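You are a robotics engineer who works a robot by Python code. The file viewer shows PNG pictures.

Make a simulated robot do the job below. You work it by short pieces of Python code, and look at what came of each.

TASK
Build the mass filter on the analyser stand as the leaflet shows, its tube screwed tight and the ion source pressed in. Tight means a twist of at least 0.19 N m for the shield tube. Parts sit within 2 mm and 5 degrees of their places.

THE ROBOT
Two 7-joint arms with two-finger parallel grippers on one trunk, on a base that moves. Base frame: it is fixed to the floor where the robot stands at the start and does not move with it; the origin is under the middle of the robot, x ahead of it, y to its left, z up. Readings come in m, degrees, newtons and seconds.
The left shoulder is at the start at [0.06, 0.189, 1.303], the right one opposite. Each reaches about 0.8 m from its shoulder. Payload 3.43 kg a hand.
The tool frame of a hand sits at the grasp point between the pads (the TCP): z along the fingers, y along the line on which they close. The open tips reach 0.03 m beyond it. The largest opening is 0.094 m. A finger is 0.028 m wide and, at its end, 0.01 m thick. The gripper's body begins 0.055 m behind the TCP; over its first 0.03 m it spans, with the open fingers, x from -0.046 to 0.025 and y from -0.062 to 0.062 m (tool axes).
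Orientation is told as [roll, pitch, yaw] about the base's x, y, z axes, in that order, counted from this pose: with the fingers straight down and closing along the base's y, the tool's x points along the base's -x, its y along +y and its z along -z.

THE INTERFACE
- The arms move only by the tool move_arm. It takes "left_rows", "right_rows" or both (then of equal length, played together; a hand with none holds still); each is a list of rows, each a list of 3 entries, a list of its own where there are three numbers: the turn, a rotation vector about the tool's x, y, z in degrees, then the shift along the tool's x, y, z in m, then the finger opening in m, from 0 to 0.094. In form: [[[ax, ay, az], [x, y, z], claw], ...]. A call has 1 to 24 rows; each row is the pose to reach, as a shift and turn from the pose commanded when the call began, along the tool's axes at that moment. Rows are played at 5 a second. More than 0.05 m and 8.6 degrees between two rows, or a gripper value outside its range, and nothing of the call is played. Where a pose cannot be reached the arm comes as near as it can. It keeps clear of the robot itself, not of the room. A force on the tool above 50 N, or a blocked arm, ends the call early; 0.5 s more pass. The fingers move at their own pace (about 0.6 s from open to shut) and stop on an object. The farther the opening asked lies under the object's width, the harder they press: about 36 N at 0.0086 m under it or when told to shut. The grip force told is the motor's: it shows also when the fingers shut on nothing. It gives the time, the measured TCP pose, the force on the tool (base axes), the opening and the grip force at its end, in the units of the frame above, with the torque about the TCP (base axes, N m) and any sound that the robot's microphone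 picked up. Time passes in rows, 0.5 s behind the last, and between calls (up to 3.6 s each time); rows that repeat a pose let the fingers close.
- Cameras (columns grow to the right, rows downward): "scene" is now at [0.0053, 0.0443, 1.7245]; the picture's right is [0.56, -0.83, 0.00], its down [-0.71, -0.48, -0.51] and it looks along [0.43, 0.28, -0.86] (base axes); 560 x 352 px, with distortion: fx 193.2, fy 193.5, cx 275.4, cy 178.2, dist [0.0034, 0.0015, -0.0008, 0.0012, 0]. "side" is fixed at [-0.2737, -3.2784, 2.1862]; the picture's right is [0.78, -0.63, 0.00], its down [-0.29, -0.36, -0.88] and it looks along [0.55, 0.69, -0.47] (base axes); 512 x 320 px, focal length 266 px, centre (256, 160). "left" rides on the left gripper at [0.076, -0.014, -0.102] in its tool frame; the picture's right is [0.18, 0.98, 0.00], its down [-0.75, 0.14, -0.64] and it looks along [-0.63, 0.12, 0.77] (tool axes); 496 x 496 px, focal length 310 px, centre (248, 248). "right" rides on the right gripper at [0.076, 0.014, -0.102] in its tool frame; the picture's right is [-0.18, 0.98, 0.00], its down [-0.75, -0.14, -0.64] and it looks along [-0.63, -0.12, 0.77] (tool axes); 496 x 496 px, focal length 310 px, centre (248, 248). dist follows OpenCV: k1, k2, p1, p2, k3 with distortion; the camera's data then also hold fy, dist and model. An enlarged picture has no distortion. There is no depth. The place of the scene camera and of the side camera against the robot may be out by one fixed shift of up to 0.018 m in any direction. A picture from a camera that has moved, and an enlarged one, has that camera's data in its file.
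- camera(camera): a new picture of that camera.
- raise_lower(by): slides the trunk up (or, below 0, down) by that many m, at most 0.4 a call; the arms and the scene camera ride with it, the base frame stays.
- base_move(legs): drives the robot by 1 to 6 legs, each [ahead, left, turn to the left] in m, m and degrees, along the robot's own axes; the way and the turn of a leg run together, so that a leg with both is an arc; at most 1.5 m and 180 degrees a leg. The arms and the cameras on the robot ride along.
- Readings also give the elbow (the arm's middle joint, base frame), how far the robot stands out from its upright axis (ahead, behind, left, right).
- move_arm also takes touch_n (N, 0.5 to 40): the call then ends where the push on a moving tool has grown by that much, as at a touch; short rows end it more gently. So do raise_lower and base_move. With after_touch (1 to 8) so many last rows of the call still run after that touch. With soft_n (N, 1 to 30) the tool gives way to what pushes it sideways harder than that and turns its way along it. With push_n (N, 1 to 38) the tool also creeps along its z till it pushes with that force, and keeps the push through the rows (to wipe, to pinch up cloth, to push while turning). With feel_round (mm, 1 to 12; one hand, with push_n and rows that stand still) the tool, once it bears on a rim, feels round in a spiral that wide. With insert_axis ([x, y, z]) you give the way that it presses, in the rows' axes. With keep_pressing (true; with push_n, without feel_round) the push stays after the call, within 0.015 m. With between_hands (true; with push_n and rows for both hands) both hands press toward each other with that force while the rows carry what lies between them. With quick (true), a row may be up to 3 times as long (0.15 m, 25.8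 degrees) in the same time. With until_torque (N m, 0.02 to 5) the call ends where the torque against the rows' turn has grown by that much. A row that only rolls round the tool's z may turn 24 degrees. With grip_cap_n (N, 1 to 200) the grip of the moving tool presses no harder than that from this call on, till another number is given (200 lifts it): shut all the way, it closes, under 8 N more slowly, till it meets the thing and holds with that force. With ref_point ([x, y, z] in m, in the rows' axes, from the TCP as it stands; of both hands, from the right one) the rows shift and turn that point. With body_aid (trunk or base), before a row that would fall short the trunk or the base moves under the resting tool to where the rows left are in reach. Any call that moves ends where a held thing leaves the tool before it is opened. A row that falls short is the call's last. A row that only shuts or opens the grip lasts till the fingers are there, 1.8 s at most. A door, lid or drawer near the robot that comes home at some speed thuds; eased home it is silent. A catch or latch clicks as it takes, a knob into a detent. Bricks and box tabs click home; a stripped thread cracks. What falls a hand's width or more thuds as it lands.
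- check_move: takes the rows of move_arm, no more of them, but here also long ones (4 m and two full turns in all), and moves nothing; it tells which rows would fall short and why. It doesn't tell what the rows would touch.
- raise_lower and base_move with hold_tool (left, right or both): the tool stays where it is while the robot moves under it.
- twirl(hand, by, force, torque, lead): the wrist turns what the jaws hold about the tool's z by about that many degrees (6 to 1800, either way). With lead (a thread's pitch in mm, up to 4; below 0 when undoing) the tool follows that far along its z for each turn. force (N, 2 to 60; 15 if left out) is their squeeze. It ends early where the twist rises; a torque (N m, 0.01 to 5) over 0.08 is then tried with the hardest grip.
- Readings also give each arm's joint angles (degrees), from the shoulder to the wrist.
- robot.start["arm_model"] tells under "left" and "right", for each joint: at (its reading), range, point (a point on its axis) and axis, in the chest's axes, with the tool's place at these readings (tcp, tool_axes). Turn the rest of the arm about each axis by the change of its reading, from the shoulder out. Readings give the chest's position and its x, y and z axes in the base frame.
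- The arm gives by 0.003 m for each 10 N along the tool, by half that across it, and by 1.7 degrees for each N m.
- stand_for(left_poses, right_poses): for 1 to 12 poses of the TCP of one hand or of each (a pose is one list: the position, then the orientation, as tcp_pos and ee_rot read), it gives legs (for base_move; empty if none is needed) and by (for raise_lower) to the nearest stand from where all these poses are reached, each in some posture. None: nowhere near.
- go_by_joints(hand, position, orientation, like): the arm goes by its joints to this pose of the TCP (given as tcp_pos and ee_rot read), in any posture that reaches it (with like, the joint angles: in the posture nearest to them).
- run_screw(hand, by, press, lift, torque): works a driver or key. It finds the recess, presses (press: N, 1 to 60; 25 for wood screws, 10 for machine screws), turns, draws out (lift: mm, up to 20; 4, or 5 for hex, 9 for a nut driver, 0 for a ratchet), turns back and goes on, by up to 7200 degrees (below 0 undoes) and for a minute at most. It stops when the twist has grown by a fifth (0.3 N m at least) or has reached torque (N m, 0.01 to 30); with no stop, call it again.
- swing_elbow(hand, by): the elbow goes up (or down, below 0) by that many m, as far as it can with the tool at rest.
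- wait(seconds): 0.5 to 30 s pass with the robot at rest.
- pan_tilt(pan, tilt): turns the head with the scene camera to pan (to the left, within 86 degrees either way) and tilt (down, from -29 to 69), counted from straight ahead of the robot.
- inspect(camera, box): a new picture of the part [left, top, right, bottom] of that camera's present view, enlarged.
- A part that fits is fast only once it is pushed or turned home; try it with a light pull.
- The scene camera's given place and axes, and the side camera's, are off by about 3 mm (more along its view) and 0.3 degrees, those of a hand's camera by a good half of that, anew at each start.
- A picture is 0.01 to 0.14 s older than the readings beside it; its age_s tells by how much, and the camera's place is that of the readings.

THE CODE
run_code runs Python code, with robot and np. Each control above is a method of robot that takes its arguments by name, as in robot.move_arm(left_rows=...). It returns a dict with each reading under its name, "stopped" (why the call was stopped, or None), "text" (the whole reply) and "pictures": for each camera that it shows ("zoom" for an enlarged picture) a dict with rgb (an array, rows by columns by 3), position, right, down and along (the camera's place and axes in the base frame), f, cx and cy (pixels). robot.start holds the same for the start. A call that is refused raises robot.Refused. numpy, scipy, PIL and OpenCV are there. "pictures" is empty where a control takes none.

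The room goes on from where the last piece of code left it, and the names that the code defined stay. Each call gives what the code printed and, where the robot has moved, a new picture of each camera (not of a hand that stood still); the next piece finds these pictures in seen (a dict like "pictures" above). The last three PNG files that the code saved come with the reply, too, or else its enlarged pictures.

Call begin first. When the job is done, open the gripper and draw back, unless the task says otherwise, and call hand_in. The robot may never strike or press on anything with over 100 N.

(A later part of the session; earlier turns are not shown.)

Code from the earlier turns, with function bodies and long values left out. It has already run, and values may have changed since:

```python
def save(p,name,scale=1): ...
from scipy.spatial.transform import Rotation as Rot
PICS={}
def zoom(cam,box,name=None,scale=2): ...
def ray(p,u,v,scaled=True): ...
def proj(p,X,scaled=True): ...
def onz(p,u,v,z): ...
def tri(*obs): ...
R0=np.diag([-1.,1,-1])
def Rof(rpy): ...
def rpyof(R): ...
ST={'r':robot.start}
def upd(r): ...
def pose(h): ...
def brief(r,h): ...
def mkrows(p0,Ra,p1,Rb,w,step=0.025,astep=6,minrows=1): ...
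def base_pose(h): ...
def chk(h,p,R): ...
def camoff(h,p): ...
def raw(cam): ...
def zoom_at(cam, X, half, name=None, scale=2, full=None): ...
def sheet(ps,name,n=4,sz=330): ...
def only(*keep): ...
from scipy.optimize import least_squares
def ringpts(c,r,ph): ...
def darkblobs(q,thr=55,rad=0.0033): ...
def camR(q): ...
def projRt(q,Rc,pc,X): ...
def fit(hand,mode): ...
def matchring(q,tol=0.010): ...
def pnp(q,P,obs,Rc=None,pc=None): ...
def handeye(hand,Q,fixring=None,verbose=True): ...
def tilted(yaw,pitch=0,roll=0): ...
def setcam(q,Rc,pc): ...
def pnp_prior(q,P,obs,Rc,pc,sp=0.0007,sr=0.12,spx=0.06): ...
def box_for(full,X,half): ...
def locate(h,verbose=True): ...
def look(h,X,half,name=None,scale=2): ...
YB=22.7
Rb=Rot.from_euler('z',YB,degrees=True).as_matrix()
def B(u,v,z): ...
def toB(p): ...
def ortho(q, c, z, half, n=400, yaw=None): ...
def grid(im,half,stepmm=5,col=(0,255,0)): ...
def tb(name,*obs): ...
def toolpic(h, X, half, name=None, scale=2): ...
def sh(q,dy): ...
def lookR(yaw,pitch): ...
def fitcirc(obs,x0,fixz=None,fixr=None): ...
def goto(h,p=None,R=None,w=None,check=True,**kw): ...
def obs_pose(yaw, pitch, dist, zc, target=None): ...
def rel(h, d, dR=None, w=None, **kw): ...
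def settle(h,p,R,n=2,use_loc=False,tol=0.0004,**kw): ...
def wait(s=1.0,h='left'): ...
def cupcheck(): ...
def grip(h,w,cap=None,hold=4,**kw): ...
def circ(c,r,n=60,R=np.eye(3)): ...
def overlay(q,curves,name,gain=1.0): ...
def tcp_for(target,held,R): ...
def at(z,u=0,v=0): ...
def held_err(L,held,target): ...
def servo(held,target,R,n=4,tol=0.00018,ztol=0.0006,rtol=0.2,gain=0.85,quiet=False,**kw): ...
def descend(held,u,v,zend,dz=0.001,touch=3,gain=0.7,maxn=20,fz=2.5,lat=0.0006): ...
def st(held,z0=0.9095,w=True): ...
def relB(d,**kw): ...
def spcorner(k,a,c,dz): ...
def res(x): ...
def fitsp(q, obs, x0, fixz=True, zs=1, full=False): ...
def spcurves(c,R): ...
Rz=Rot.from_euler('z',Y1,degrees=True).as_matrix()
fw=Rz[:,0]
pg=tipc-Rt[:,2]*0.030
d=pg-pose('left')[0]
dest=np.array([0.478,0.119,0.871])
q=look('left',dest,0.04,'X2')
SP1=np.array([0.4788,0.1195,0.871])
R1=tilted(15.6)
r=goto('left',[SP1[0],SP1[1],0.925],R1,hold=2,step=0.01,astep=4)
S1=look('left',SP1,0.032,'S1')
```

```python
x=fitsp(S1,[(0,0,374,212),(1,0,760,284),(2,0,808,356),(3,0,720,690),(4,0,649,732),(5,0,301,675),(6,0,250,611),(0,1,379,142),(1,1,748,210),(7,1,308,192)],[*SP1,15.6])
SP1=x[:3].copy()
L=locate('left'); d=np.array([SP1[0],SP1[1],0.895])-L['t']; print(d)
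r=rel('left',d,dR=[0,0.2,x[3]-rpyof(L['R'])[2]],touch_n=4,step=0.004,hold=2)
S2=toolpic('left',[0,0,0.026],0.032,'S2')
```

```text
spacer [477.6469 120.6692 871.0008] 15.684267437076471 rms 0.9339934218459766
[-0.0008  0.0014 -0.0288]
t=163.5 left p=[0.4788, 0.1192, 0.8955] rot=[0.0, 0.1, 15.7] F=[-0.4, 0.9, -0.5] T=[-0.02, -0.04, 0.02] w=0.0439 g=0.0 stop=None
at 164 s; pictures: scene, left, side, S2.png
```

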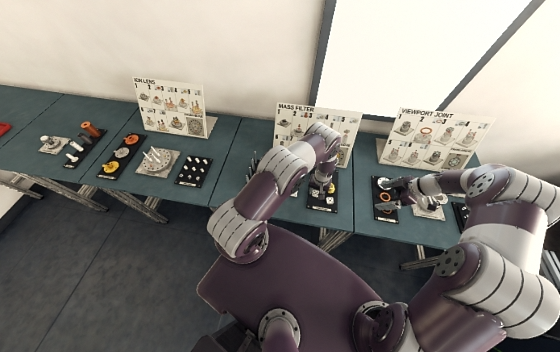

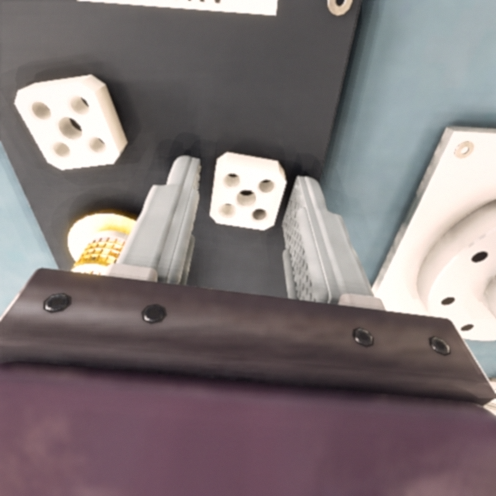

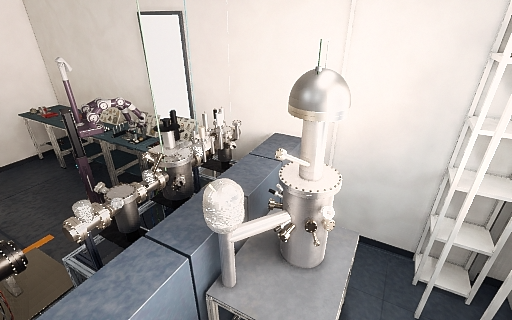

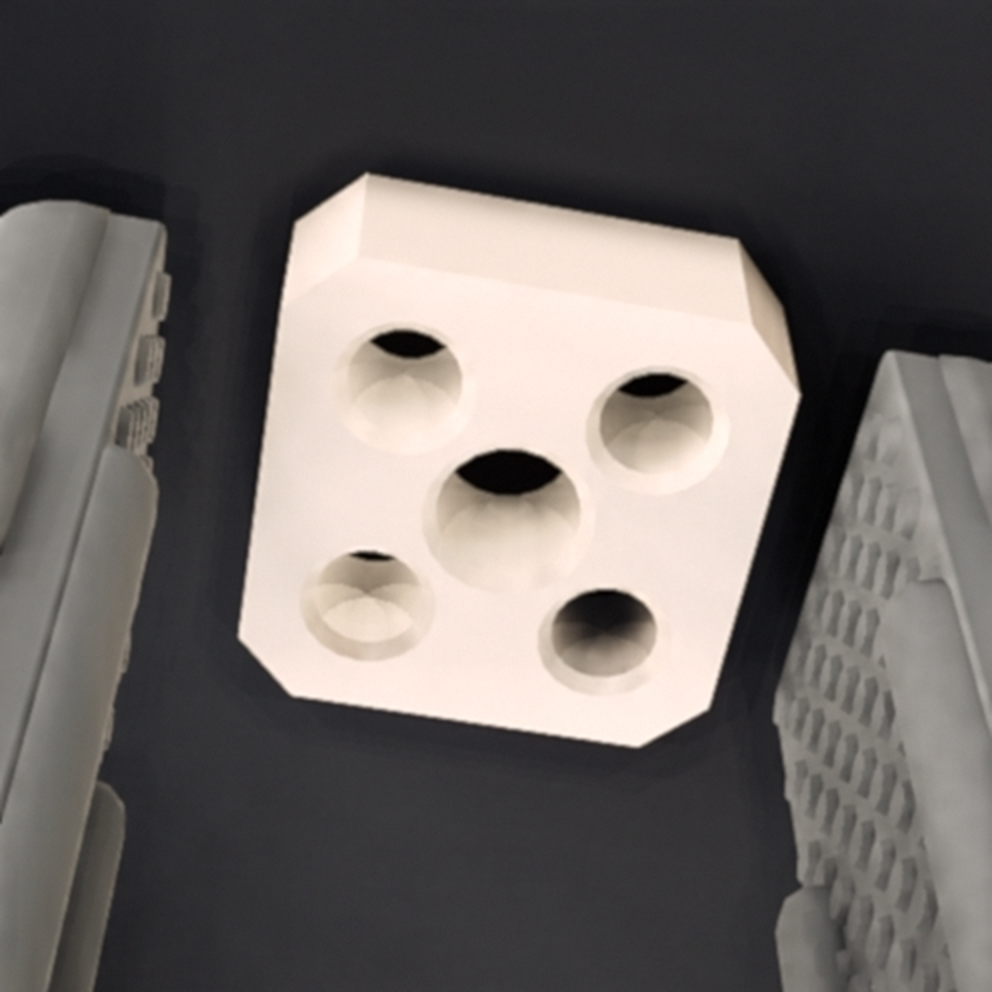

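```python
r=grip('left',0.0,cap=16,hold=6)
assert 0.028<r['left_width']<0.034
r=rel('left',[0,0,0.02],step=0.005,hold=1)
S3=toolpic('left',[0,0,0.026],0.026,'S3')
```

```text
t=165.7 left p=[0.4791, 0.119, 0.8957] rot=[0.1, 0.4, 15.6] F=[1.0, 0.4, -0.1] T=[-0.03, 0.0, 0.01] w=0.0317 g=13.8 stop=None
t=167.0 left p=[0.4787, 0.1205, 0.914] rot=[0.1, 0.4, 15.6] F=[0.9, -0.1, -0.7] T=[0.04, 0.0, 0.01] w=0.0317 g=14.1 stop=None
at 167 s; pictures: scene, left, side, S3.png
```

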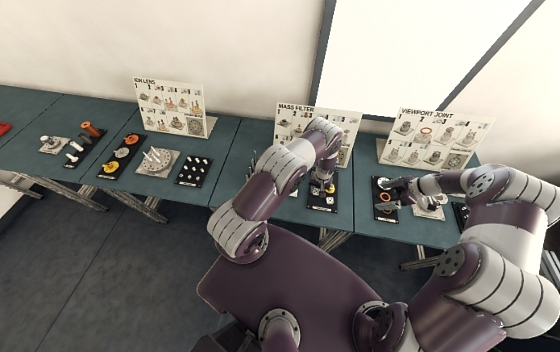

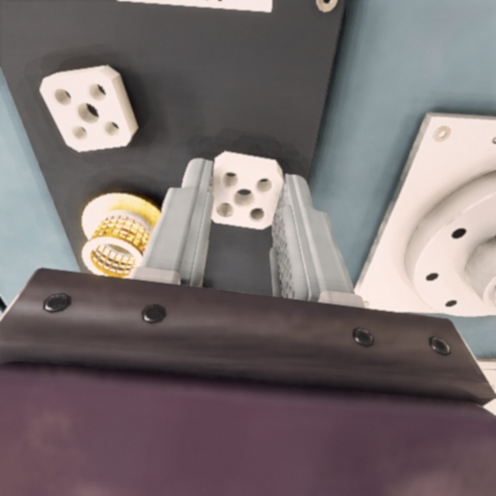

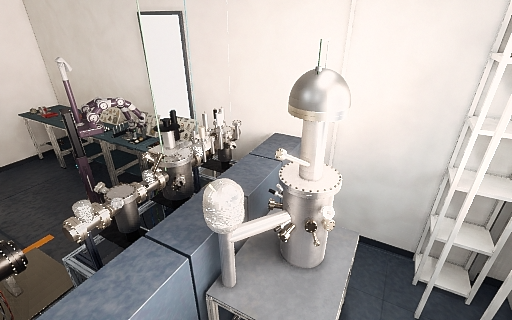

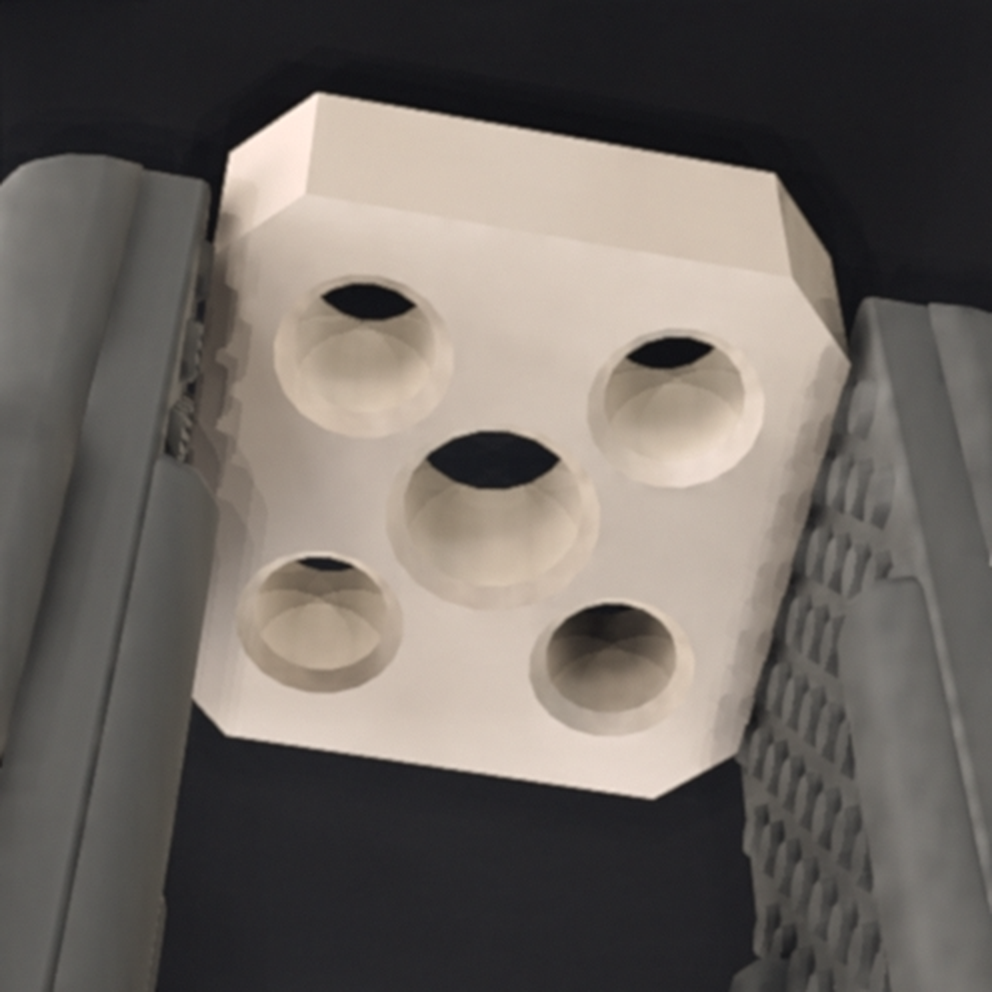

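```python
def fitheld(q,obs,z0=0.024,sz=0.0005,srot=0.6):
    # spacer frame (x fwd,y left,z up) in tool frame
    def res(x):
        R=R0@Rot.from_rotvec(x[3:]).as_matrix(); o=[]
        for k,lo,u,v in obs: o+=list((proj(q,x[:3]+R@spcorner(k,0.016,0.004,-0.012*lo))-[u,v])/1.2)
        return np.array(o+[(x[2]-z0)/sz]+list(np.degrees(x[3:5])/srot))
    s=least_squares(res,[0,0,z0,0,0,0],x_scale=1e-3); x=s.x
    print('top centre in tool',x[:3]*1000,'rot',np.degrees(x[3:]),'rms',np.sqrt(np.mean(s.fun**2)))
    return x[:3],R0@Rot.from_rotvec(x[3:]).as_matrix()
ob=[(0,0,306,194),(1,0,792,277),(2,0,850,364),(3,0,737,756),(4,0,654,799),(5,0,227,735),(0,1,317,92),(1,1,775,172),(7,1,229,153),(2,1,831,257)]
S3=PICS['S3']
fitheld(S3,ob,sz=0.01,srot=10)
spT,spR=fitheld(S3,ob,z0=0.0243)
spB=spT+spR@[0,0,-0.012]
RSp=Rb@spR.T
print(rpyof(RSp))
r=rel('left',[0,0,0.075],step=0.015)
p=tcp_for(at(0.94),spB,RSp)
r=goto('left',p+[0,0,0.015],RSp); r=goto('left',p,RSp,hold=2,step=0.01)
L=servo(spB,at(0.927,0,0.0002),RSp,touch_n=3,rtol=0.45,tol=0.0004,gain=0.7,n=3)
q=look('left',at(0.925),0.03,'P1')
q=look('right',at(0.92),0.035,'P1r')
```

```text
top centre in tool [-0.093  -0.1725 23.6446] rot [-0.0416 -0.2044 -0.021 ] rms 1.0487852298846396
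top centre in tool [-0.1173 -0.1677 23.6934] rot [-0.031  -0.2024 -0.0175] rms 1.0835942239078846
[ 0.031   0.2024 22.7176]
t=168.4 left p=[0.4782, 0.1201, 0.9897] rot=[0.1, 0.4, 15.6] F=[1.0, -0.2, -0.8] T=[0.0, 0.02, -0.02] w=0.0317 g=13.9 stop=None
t=170.3 left p=[0.4495, 0.293, 0.9879] rot=[-0.3, 0.3, 22.6] F=[0.3, 0.1, -0.8] T=[-0.01, -0.03, 0.0] w=0.0317 g=14.1 stop=None
t=171.3 left p=[0.4501, 0.2914, 0.9747] rot=[-0.3, 0.3, 22.6] F=[0.5, -0.1, -0.3] T=[0.0, -0.01, 0.01] w=0.0317 g=13.9 stop=None
  n=5 err uvz [-1.2118  0.5306 11.6717] rot [-0.3205  0.1365 -0.0511] F [0.5, -0.1, -0.3]
  n=5 err uvz [-1.2013 -0.597  -0.5876] rot [-0.1983 -0.1359 -0.0437] F [0.1, 0.5, -0.7]
  n=5 err uvz [0.2536 0.1637 0.3073] rot [-0.1913 -0.1511 -0.0451] F [-0.2, -0.3, -0.1]
 loc right: n=3 e=0.004
at 174 s; pictures: scene, left, side, P1.png, P1r.png
```

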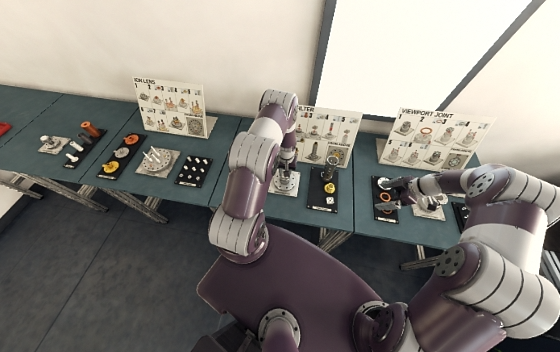

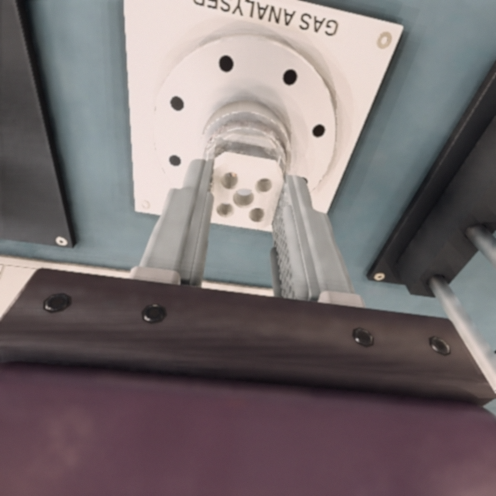

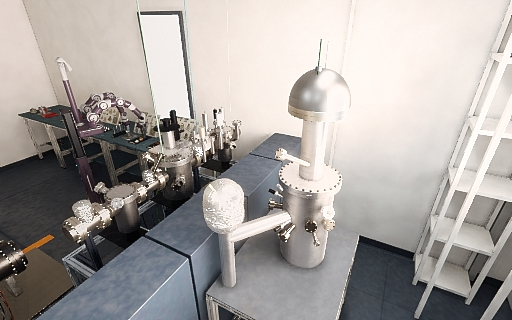

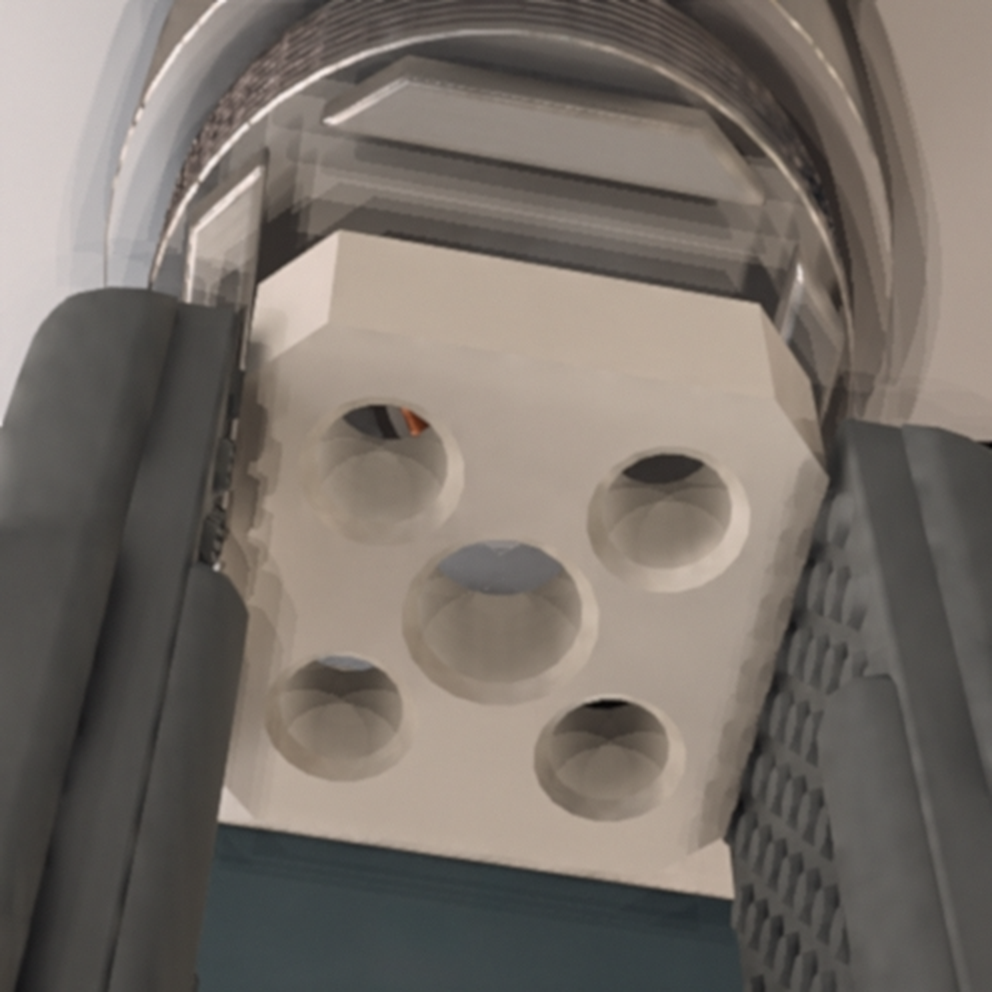

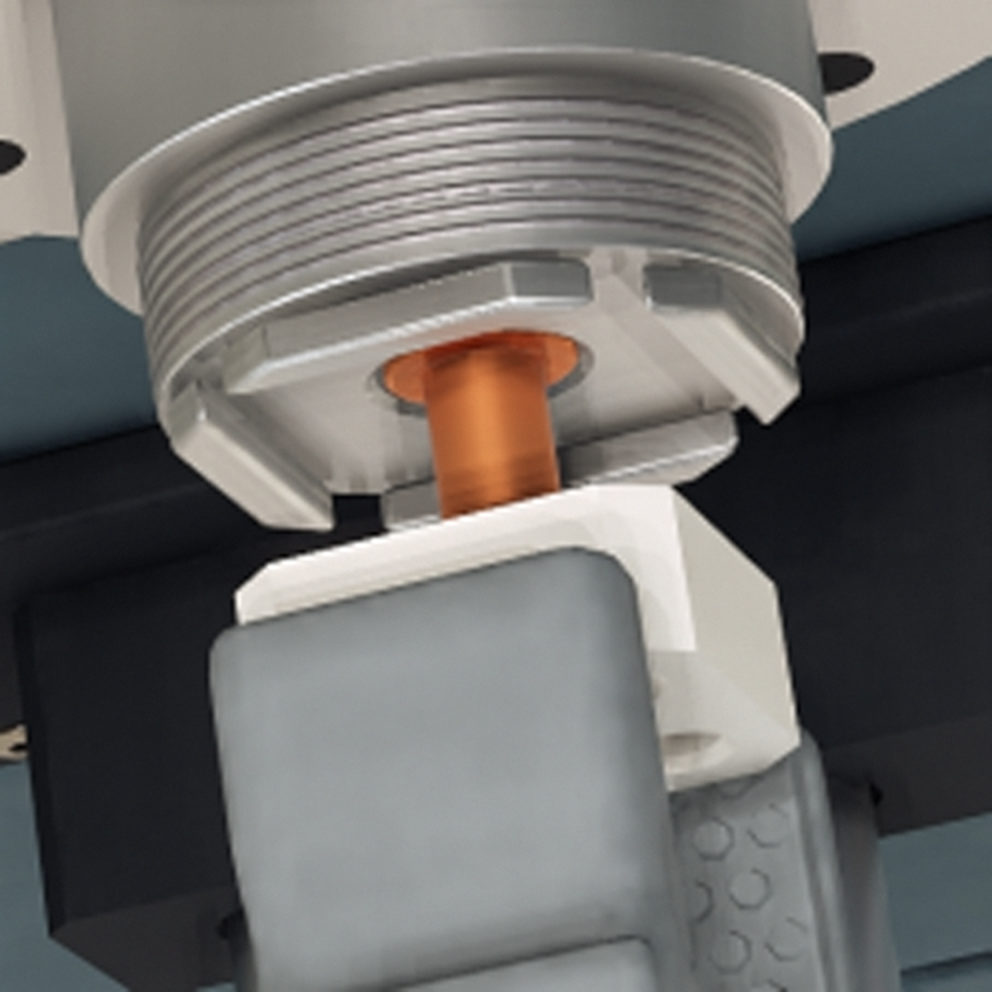

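```python
def meanF():
    r=ST['r']; return np.array(r.get('left_mean force',r['left_force']),float)
def insert(held,u,v,zend,dz=0.0015,touch=4,gain=0.45,maxn=25,fz=4.0,F0=np.zeros(3),fl=1.3,kf=0.00012):
    for i in range(maxn):
        L=locate('left',False); X=L['t']+L['R']@held; e=at(zend,u,v)-X; F=meanF()-F0
        print(f'  n={L["n"]} uvz',(toB(X)*1000).round(2),'rpy',rpyof(L['R']).round(2),'F',(F@Rb).round(1))
        if e[2]>-0.0002: return L
        Fl=np.linalg.norm(F[:2])
        if F[2]>fz and Fl<fl: return L
        if F[2]>2*fz: return L
        if Fl>fl: d=np.array([F[0]*kf,F[1]*kf,0 if F[2]>fz*0.6 else max(e[2],-dz*0.5)])
        else: d=np.array([e[0]*gain,e[1]*gain,max(e[2],-dz*(0.5 if F[2]>1.5 else 1))])
        r=rel('left',d,hold=4,verbose=False,step=0.0006,touch_n=touch,minrows=2)
        if r['stopped']: print('  touch'); upd(robot.wait(seconds=0.8))
    return L
L=insert(spB,0.0001,0.0002,0.909)
q=look('left',at(0.92),0.03,'P1')
q=look('right',at(0.915),0.035,'P1r')
```

```text
n=5 uvz [  0.25   0.36 927.31] rpy [-0.16  0.05 22.67] F [-0.4  0.1 -0.2]
  n=5 uvz [  0.41   0.03 926.22] rpy [-0.21  0.07 22.66] F [-0.1 -0.1  0.1]
  n=5 uvz [  0.72  -0.08 924.25] rpy [-0.18  0.08 22.67] F [ 0.2 -0.  -0.6]
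  n=5 uvz [  0.58   1.26 923.11] rpy [-0.15  0.03 22.67] F [ 0.2  0.1 -0.6]
  n=5 uvz [  0.86  -0.13 921.39] rpy [-0.14  0.05 22.67] F [ 0.  -0.1 -0.1]
  n=5 uvz [  0.84   0.25 920.13] rpy [-0.17  0.05 22.67] F [-0.1 -0.1 -0.3]
  n=5 uvz [ -0.05   0.42 917.85] rpy [-0.17  0.08 22.67] F [-0.  -0.  -0.4]
  n=5 uvz [ -0.01   0.5  917.55] rpy [-0.15  0.05 22.68] F [ 0.2  0.1 -0.5]
  n=5 uvz [  0.24  -0.22 915.82] rpy [-0.15  0.06 22.68] F [-0.  -0.2 -0.5]
  n=5 uvz [  0.15  -0.24 914.18] rpy [-0.16  0.09 22.68] F [-0.2 -0.2 -0.4]
  n=5 uvz [ -0.07   0.23 912.13] rpy [ 0.11  0.12 22.72] F [-0.  -1.8 -0.1]
  n=5 uvz [  0.13   0.23 911.26] rpy [ 0.15  0.19 22.73] F [ 0.2 -1.8  1.5]
  n=5 uvz [ -0.43   0.23 911.28] rpy [ 0.15  0.16 22.73] F [ 0.8 -1.4  3. ]
  n=5 uvz [ -0.45   0.07 911.29] rpy [ 0.24  0.22 22.71] F [-0.3 -0.1  0.4]
  n=5 uvz [  0.14   0.25 911.28] rpy [ 0.12  0.18 22.73] F [ 0.4 -1.7  2.3]
  touch
  n=5 uvz [  0.05   0.25 911.31] rpy [ 0.14  0.15 22.72] F [ 0.4 -2.  -0.1]
  n=5 uvz [ -0.04   0.   911.27] rpy [ 0.19  0.27 22.7 ] F [-0.1  0.5  3.2]
  n=5 uvz [ -0.04   0.04 911.27] rpy [ 0.11  0.25 22.72] F [-0.1 -0.6  5.1]
 loc right: n=4 e=0.012
at 200 s; pictures: scene, left, side, P1.png, P1r.png
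```

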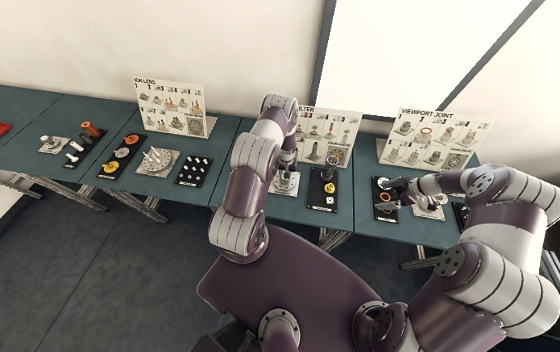

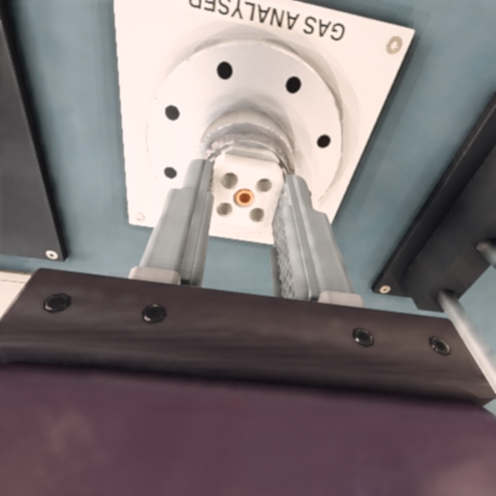

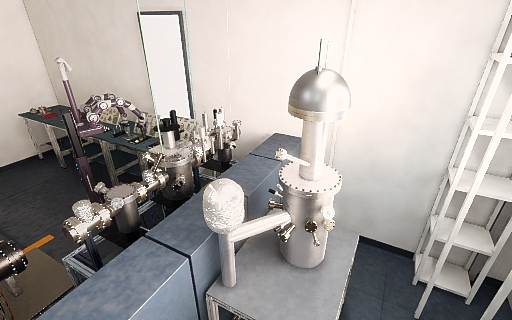

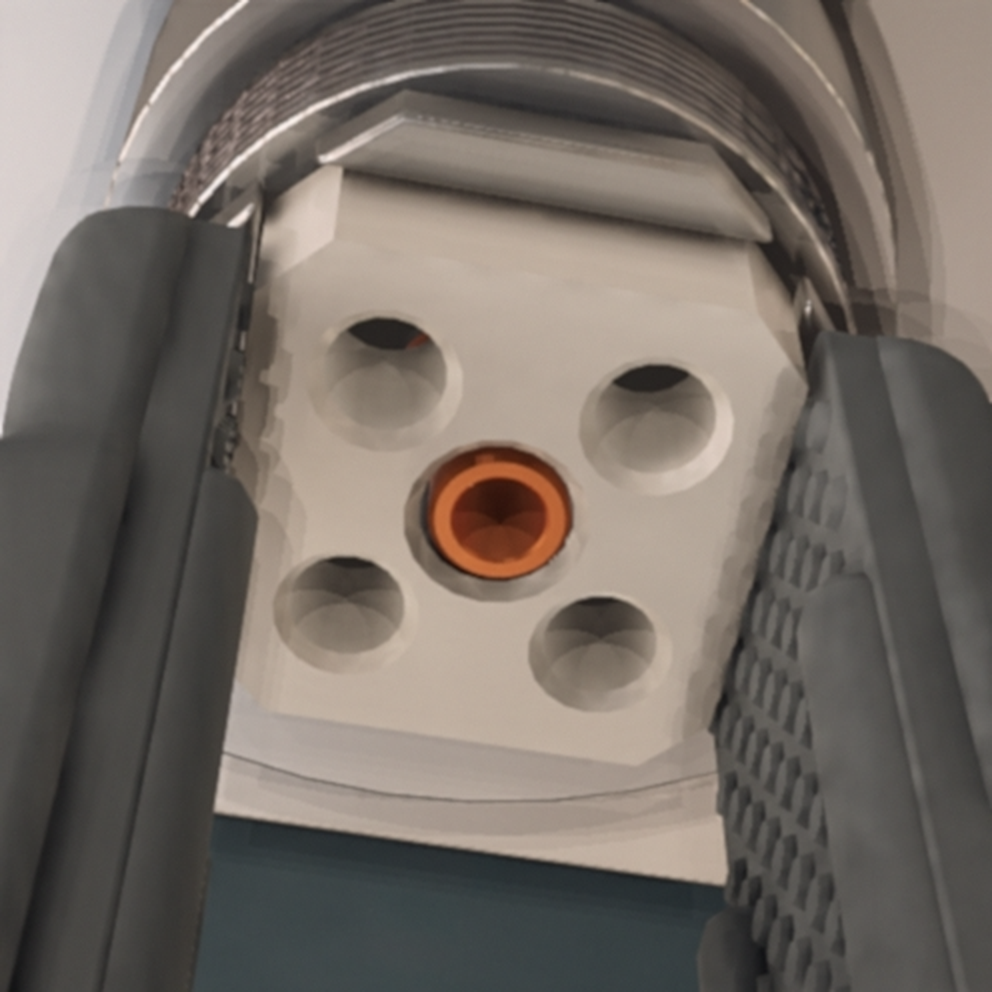

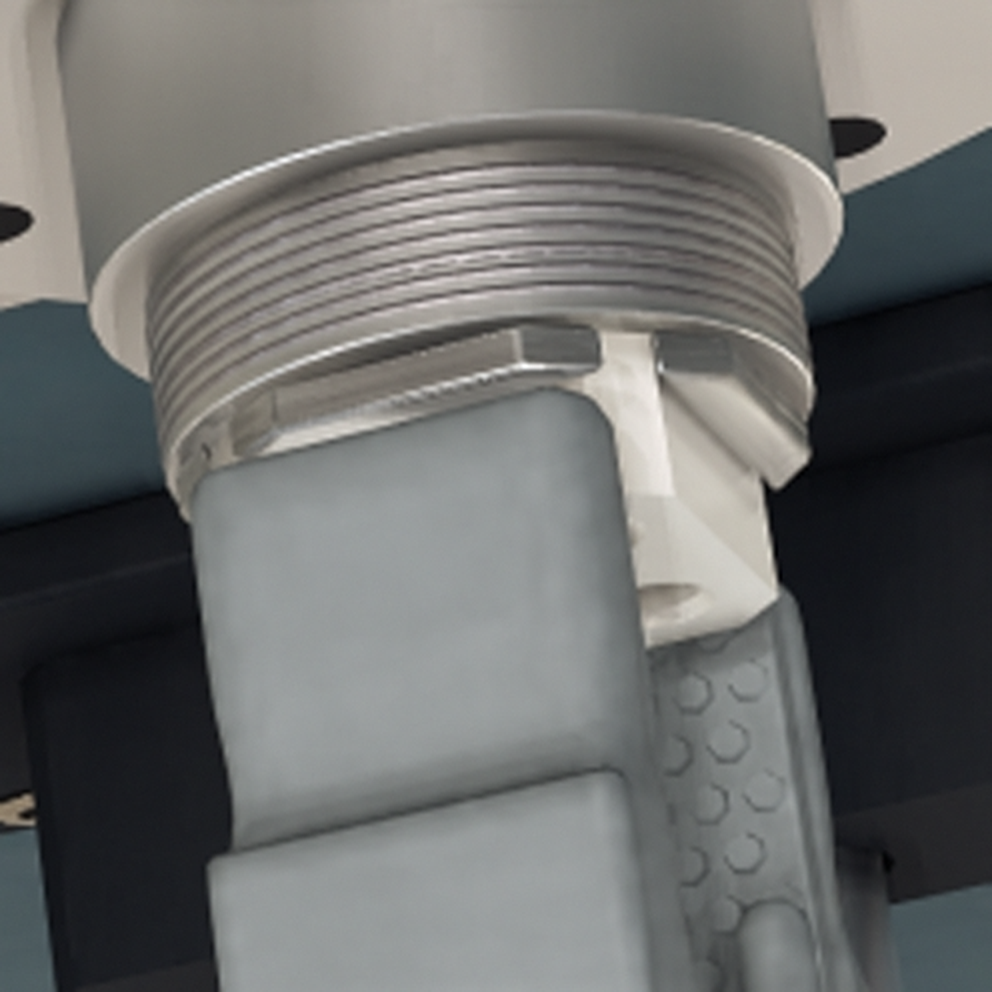

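```python
r=relB([0,0,1.0],step=0.0005,hold=1,verbose=False)
r=grip('left',0.046,hold=4)
r=relB([0,0,35],step=0.005,hold=1)
r=grip('left',0.06,hold=3)
P2=look('left',at(0.92),0.028,'P2')
P2r=look('right',at(0.915),0.035,'P2r')
overlay(P2,spcurves(at(0.9228),Rb),'o1')
```

```text
t=201.9 left p=[0.4529, 0.2902, 0.9456] rot=[0.2, 0.1, 22.7] F=[0.6, 0.0, -0.2] T=[0.01, -0.01, -0.02] w=0.046 g=0.1 stop=None
t=203.7 left p=[0.4535, 0.2902, 0.9823] rot=[0.2, 0.1, 22.7] F=[-0.1, 0.3, 0.8] T=[0.0, 0.02, 0.01] w=0.046 g=0.1 stop=None
t=204.6 left p=[0.4535, 0.2904, 0.983] rot=[0.2, 0.2, 22.7] F=[-0.1, 0.6, 0.1] T=[0.01, -0.01, 0.02] w=0.0601 g=0.0 stop=None
 loc left: n=7 e=0.035 tcp=[453.2146 290.4781 982.6069] rpy=[ 0.2062  0.3071 22.6906] (read [453.5 290.4 983. ])
 loc right: n=3 e=0.005
at 205 s; pictures: scene, left, side, P2.png, P2r.png, o1.png
```

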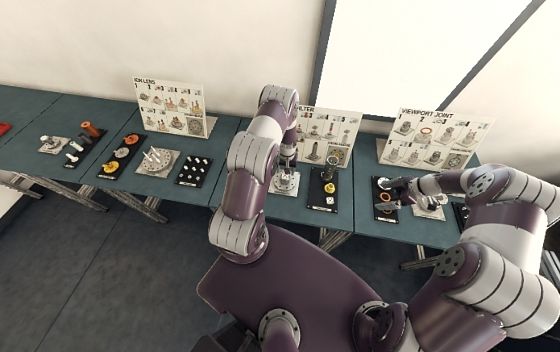

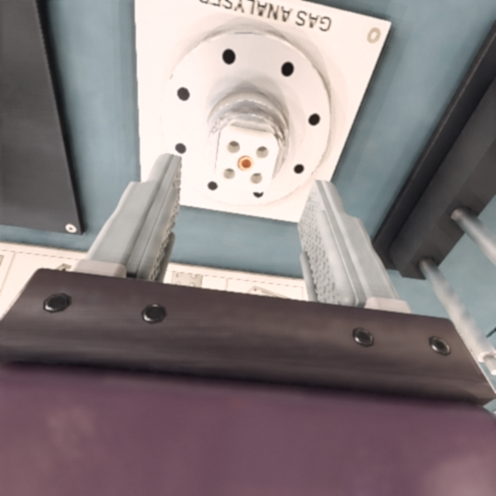

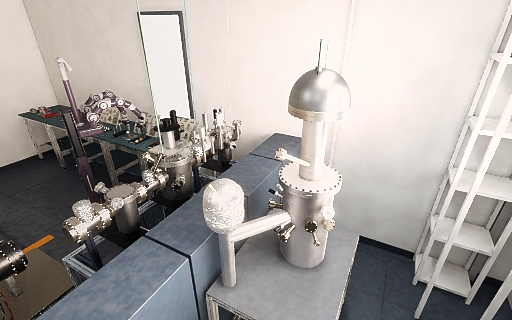

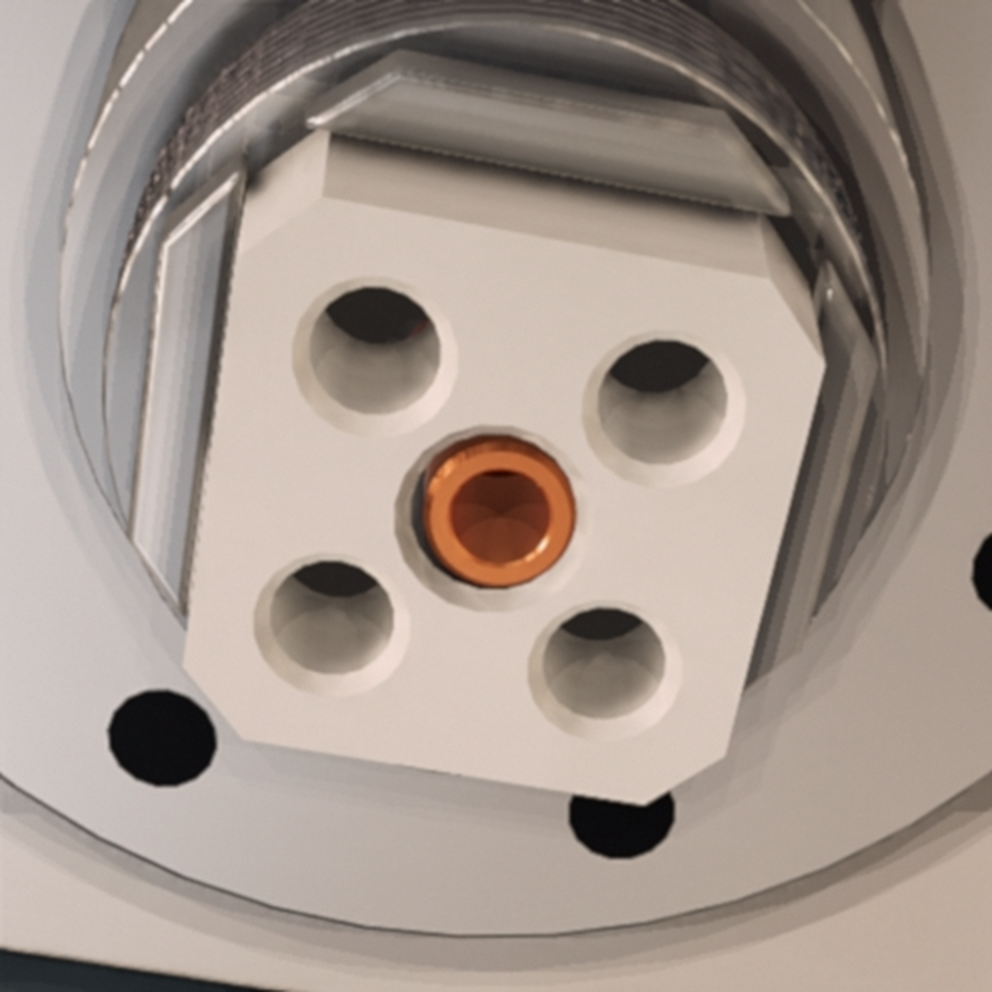

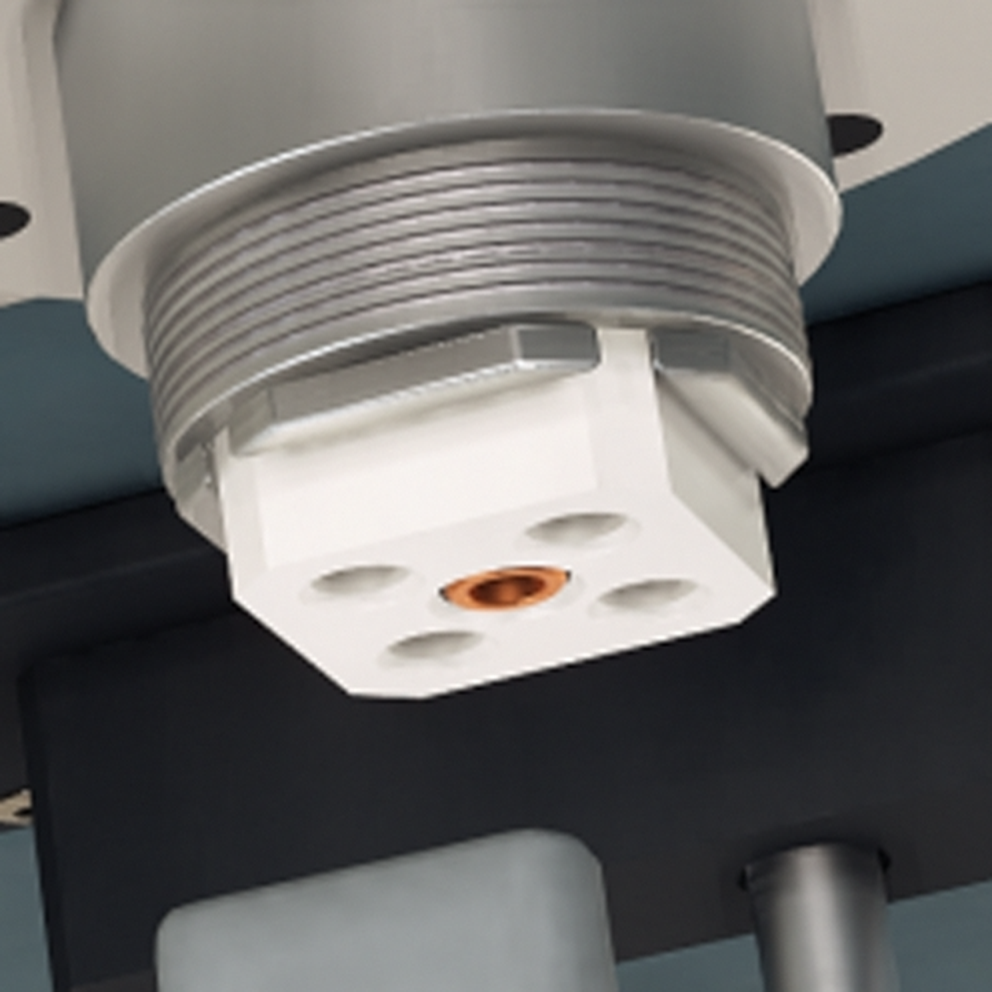

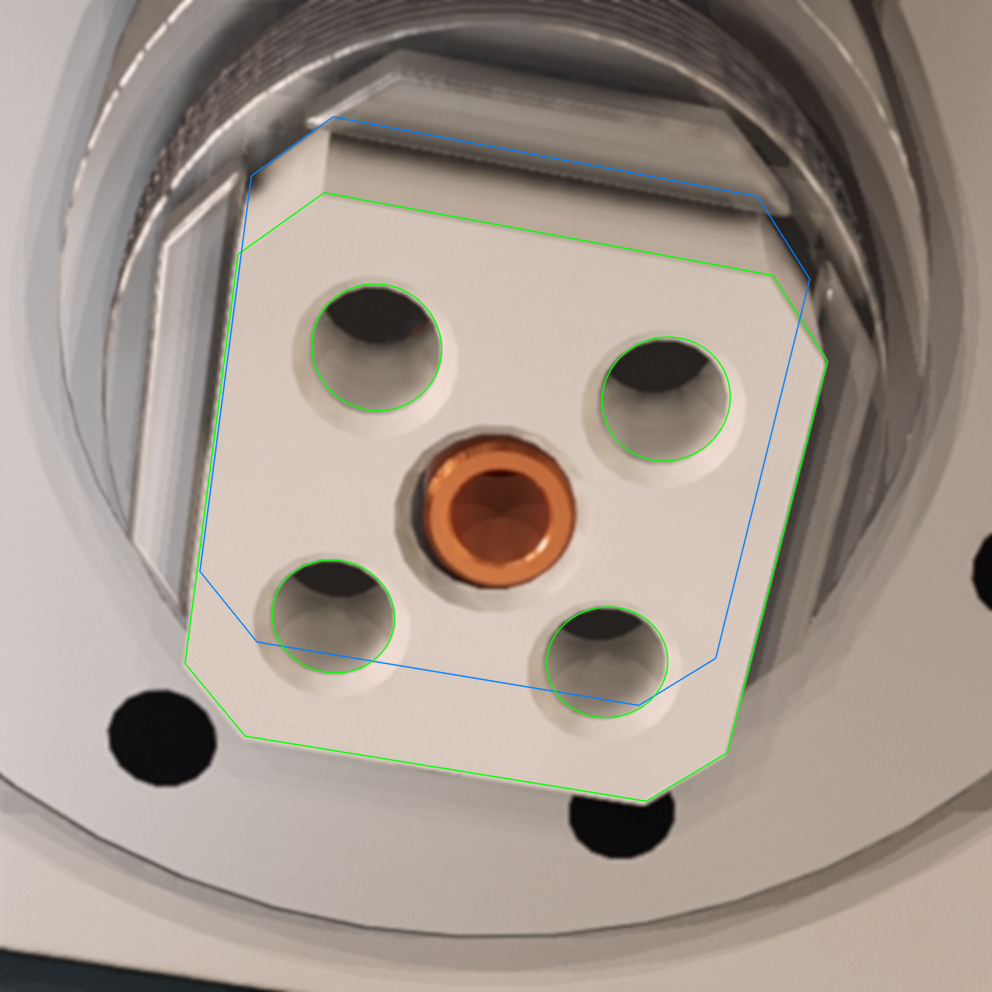

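```python
r=goto('left',B(-0.02,0.06,1.08),tilted(YB+30),w=0.07,hold=1)
RC=np.array([[0.3172,0.4187,0.983],[0.3644,0.4387,0.983],[0.4117,0.4586,0.983],[0.459,0.4785,0.983]]); print(toB(RC))
r=goto('left',B(-0.02,0.09,1.09),tilted(YB+75),hold=1)
RA=look('left',B(0.0,0.17,0.96),0.10,'RA')
r=goto('left',B(-0.08,0.12,1.11),tilted(YB+10),hold=1)
RB=look('left',B(-0.01,0.17,0.96),0.09,'RB')
RR=look('right',B(0.0,0.17,0.93),0.11,'RR')
```

```text
t=206.4 left p=[0.4066, 0.3393, 1.082] rot=[-0.2, 0.3, 52.6] F=[0.5, 0.2, -0.2] T=[-0.02, 0.04, 0.01] w=0.0698 g=0.1 stop=None
[[-0.0749  0.1703  0.983 ]
 [-0.0236  0.1705  0.983 ]
 [ 0.0277  0.1706  0.983 ]
 [ 0.079   0.1707  0.983 ]]
t=209.0 left p=[0.3982, 0.3667, 1.0917] rot=[-0.1, 0.0, 97.7] F=[0.2, 0.0, 0.3] T=[0.0, -0.02, -0.04] w=0.0698 g=0.1 stop=None
 loc left: n=0 e=0.000 tcp=[ 398.2  366.7 1091.7] rpy=[-0.1 -0.  97.7] (read [ 398.2  366.7 1091.7])
t=211.8 left p=[0.3313, 0.3713, 1.1094] rot=[-0.2, 0.0, 32.6] F=[0.0, 0.2, 0.7] T=[-0.02, 0.03, 0.02] w=0.0698 g=0.1 stop=None
 loc left: n=6 e=0.018 tcp=[ 331.1345  371.3618 1109.7033] rpy=[-0.1483 -0.1541 32.5901] (read [ 331.3  371.3 1109.4])
 loc right: n=3 e=0.005
at 212 s; pictures: scene, left, side, RA.png, RB.png, RR.png
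```

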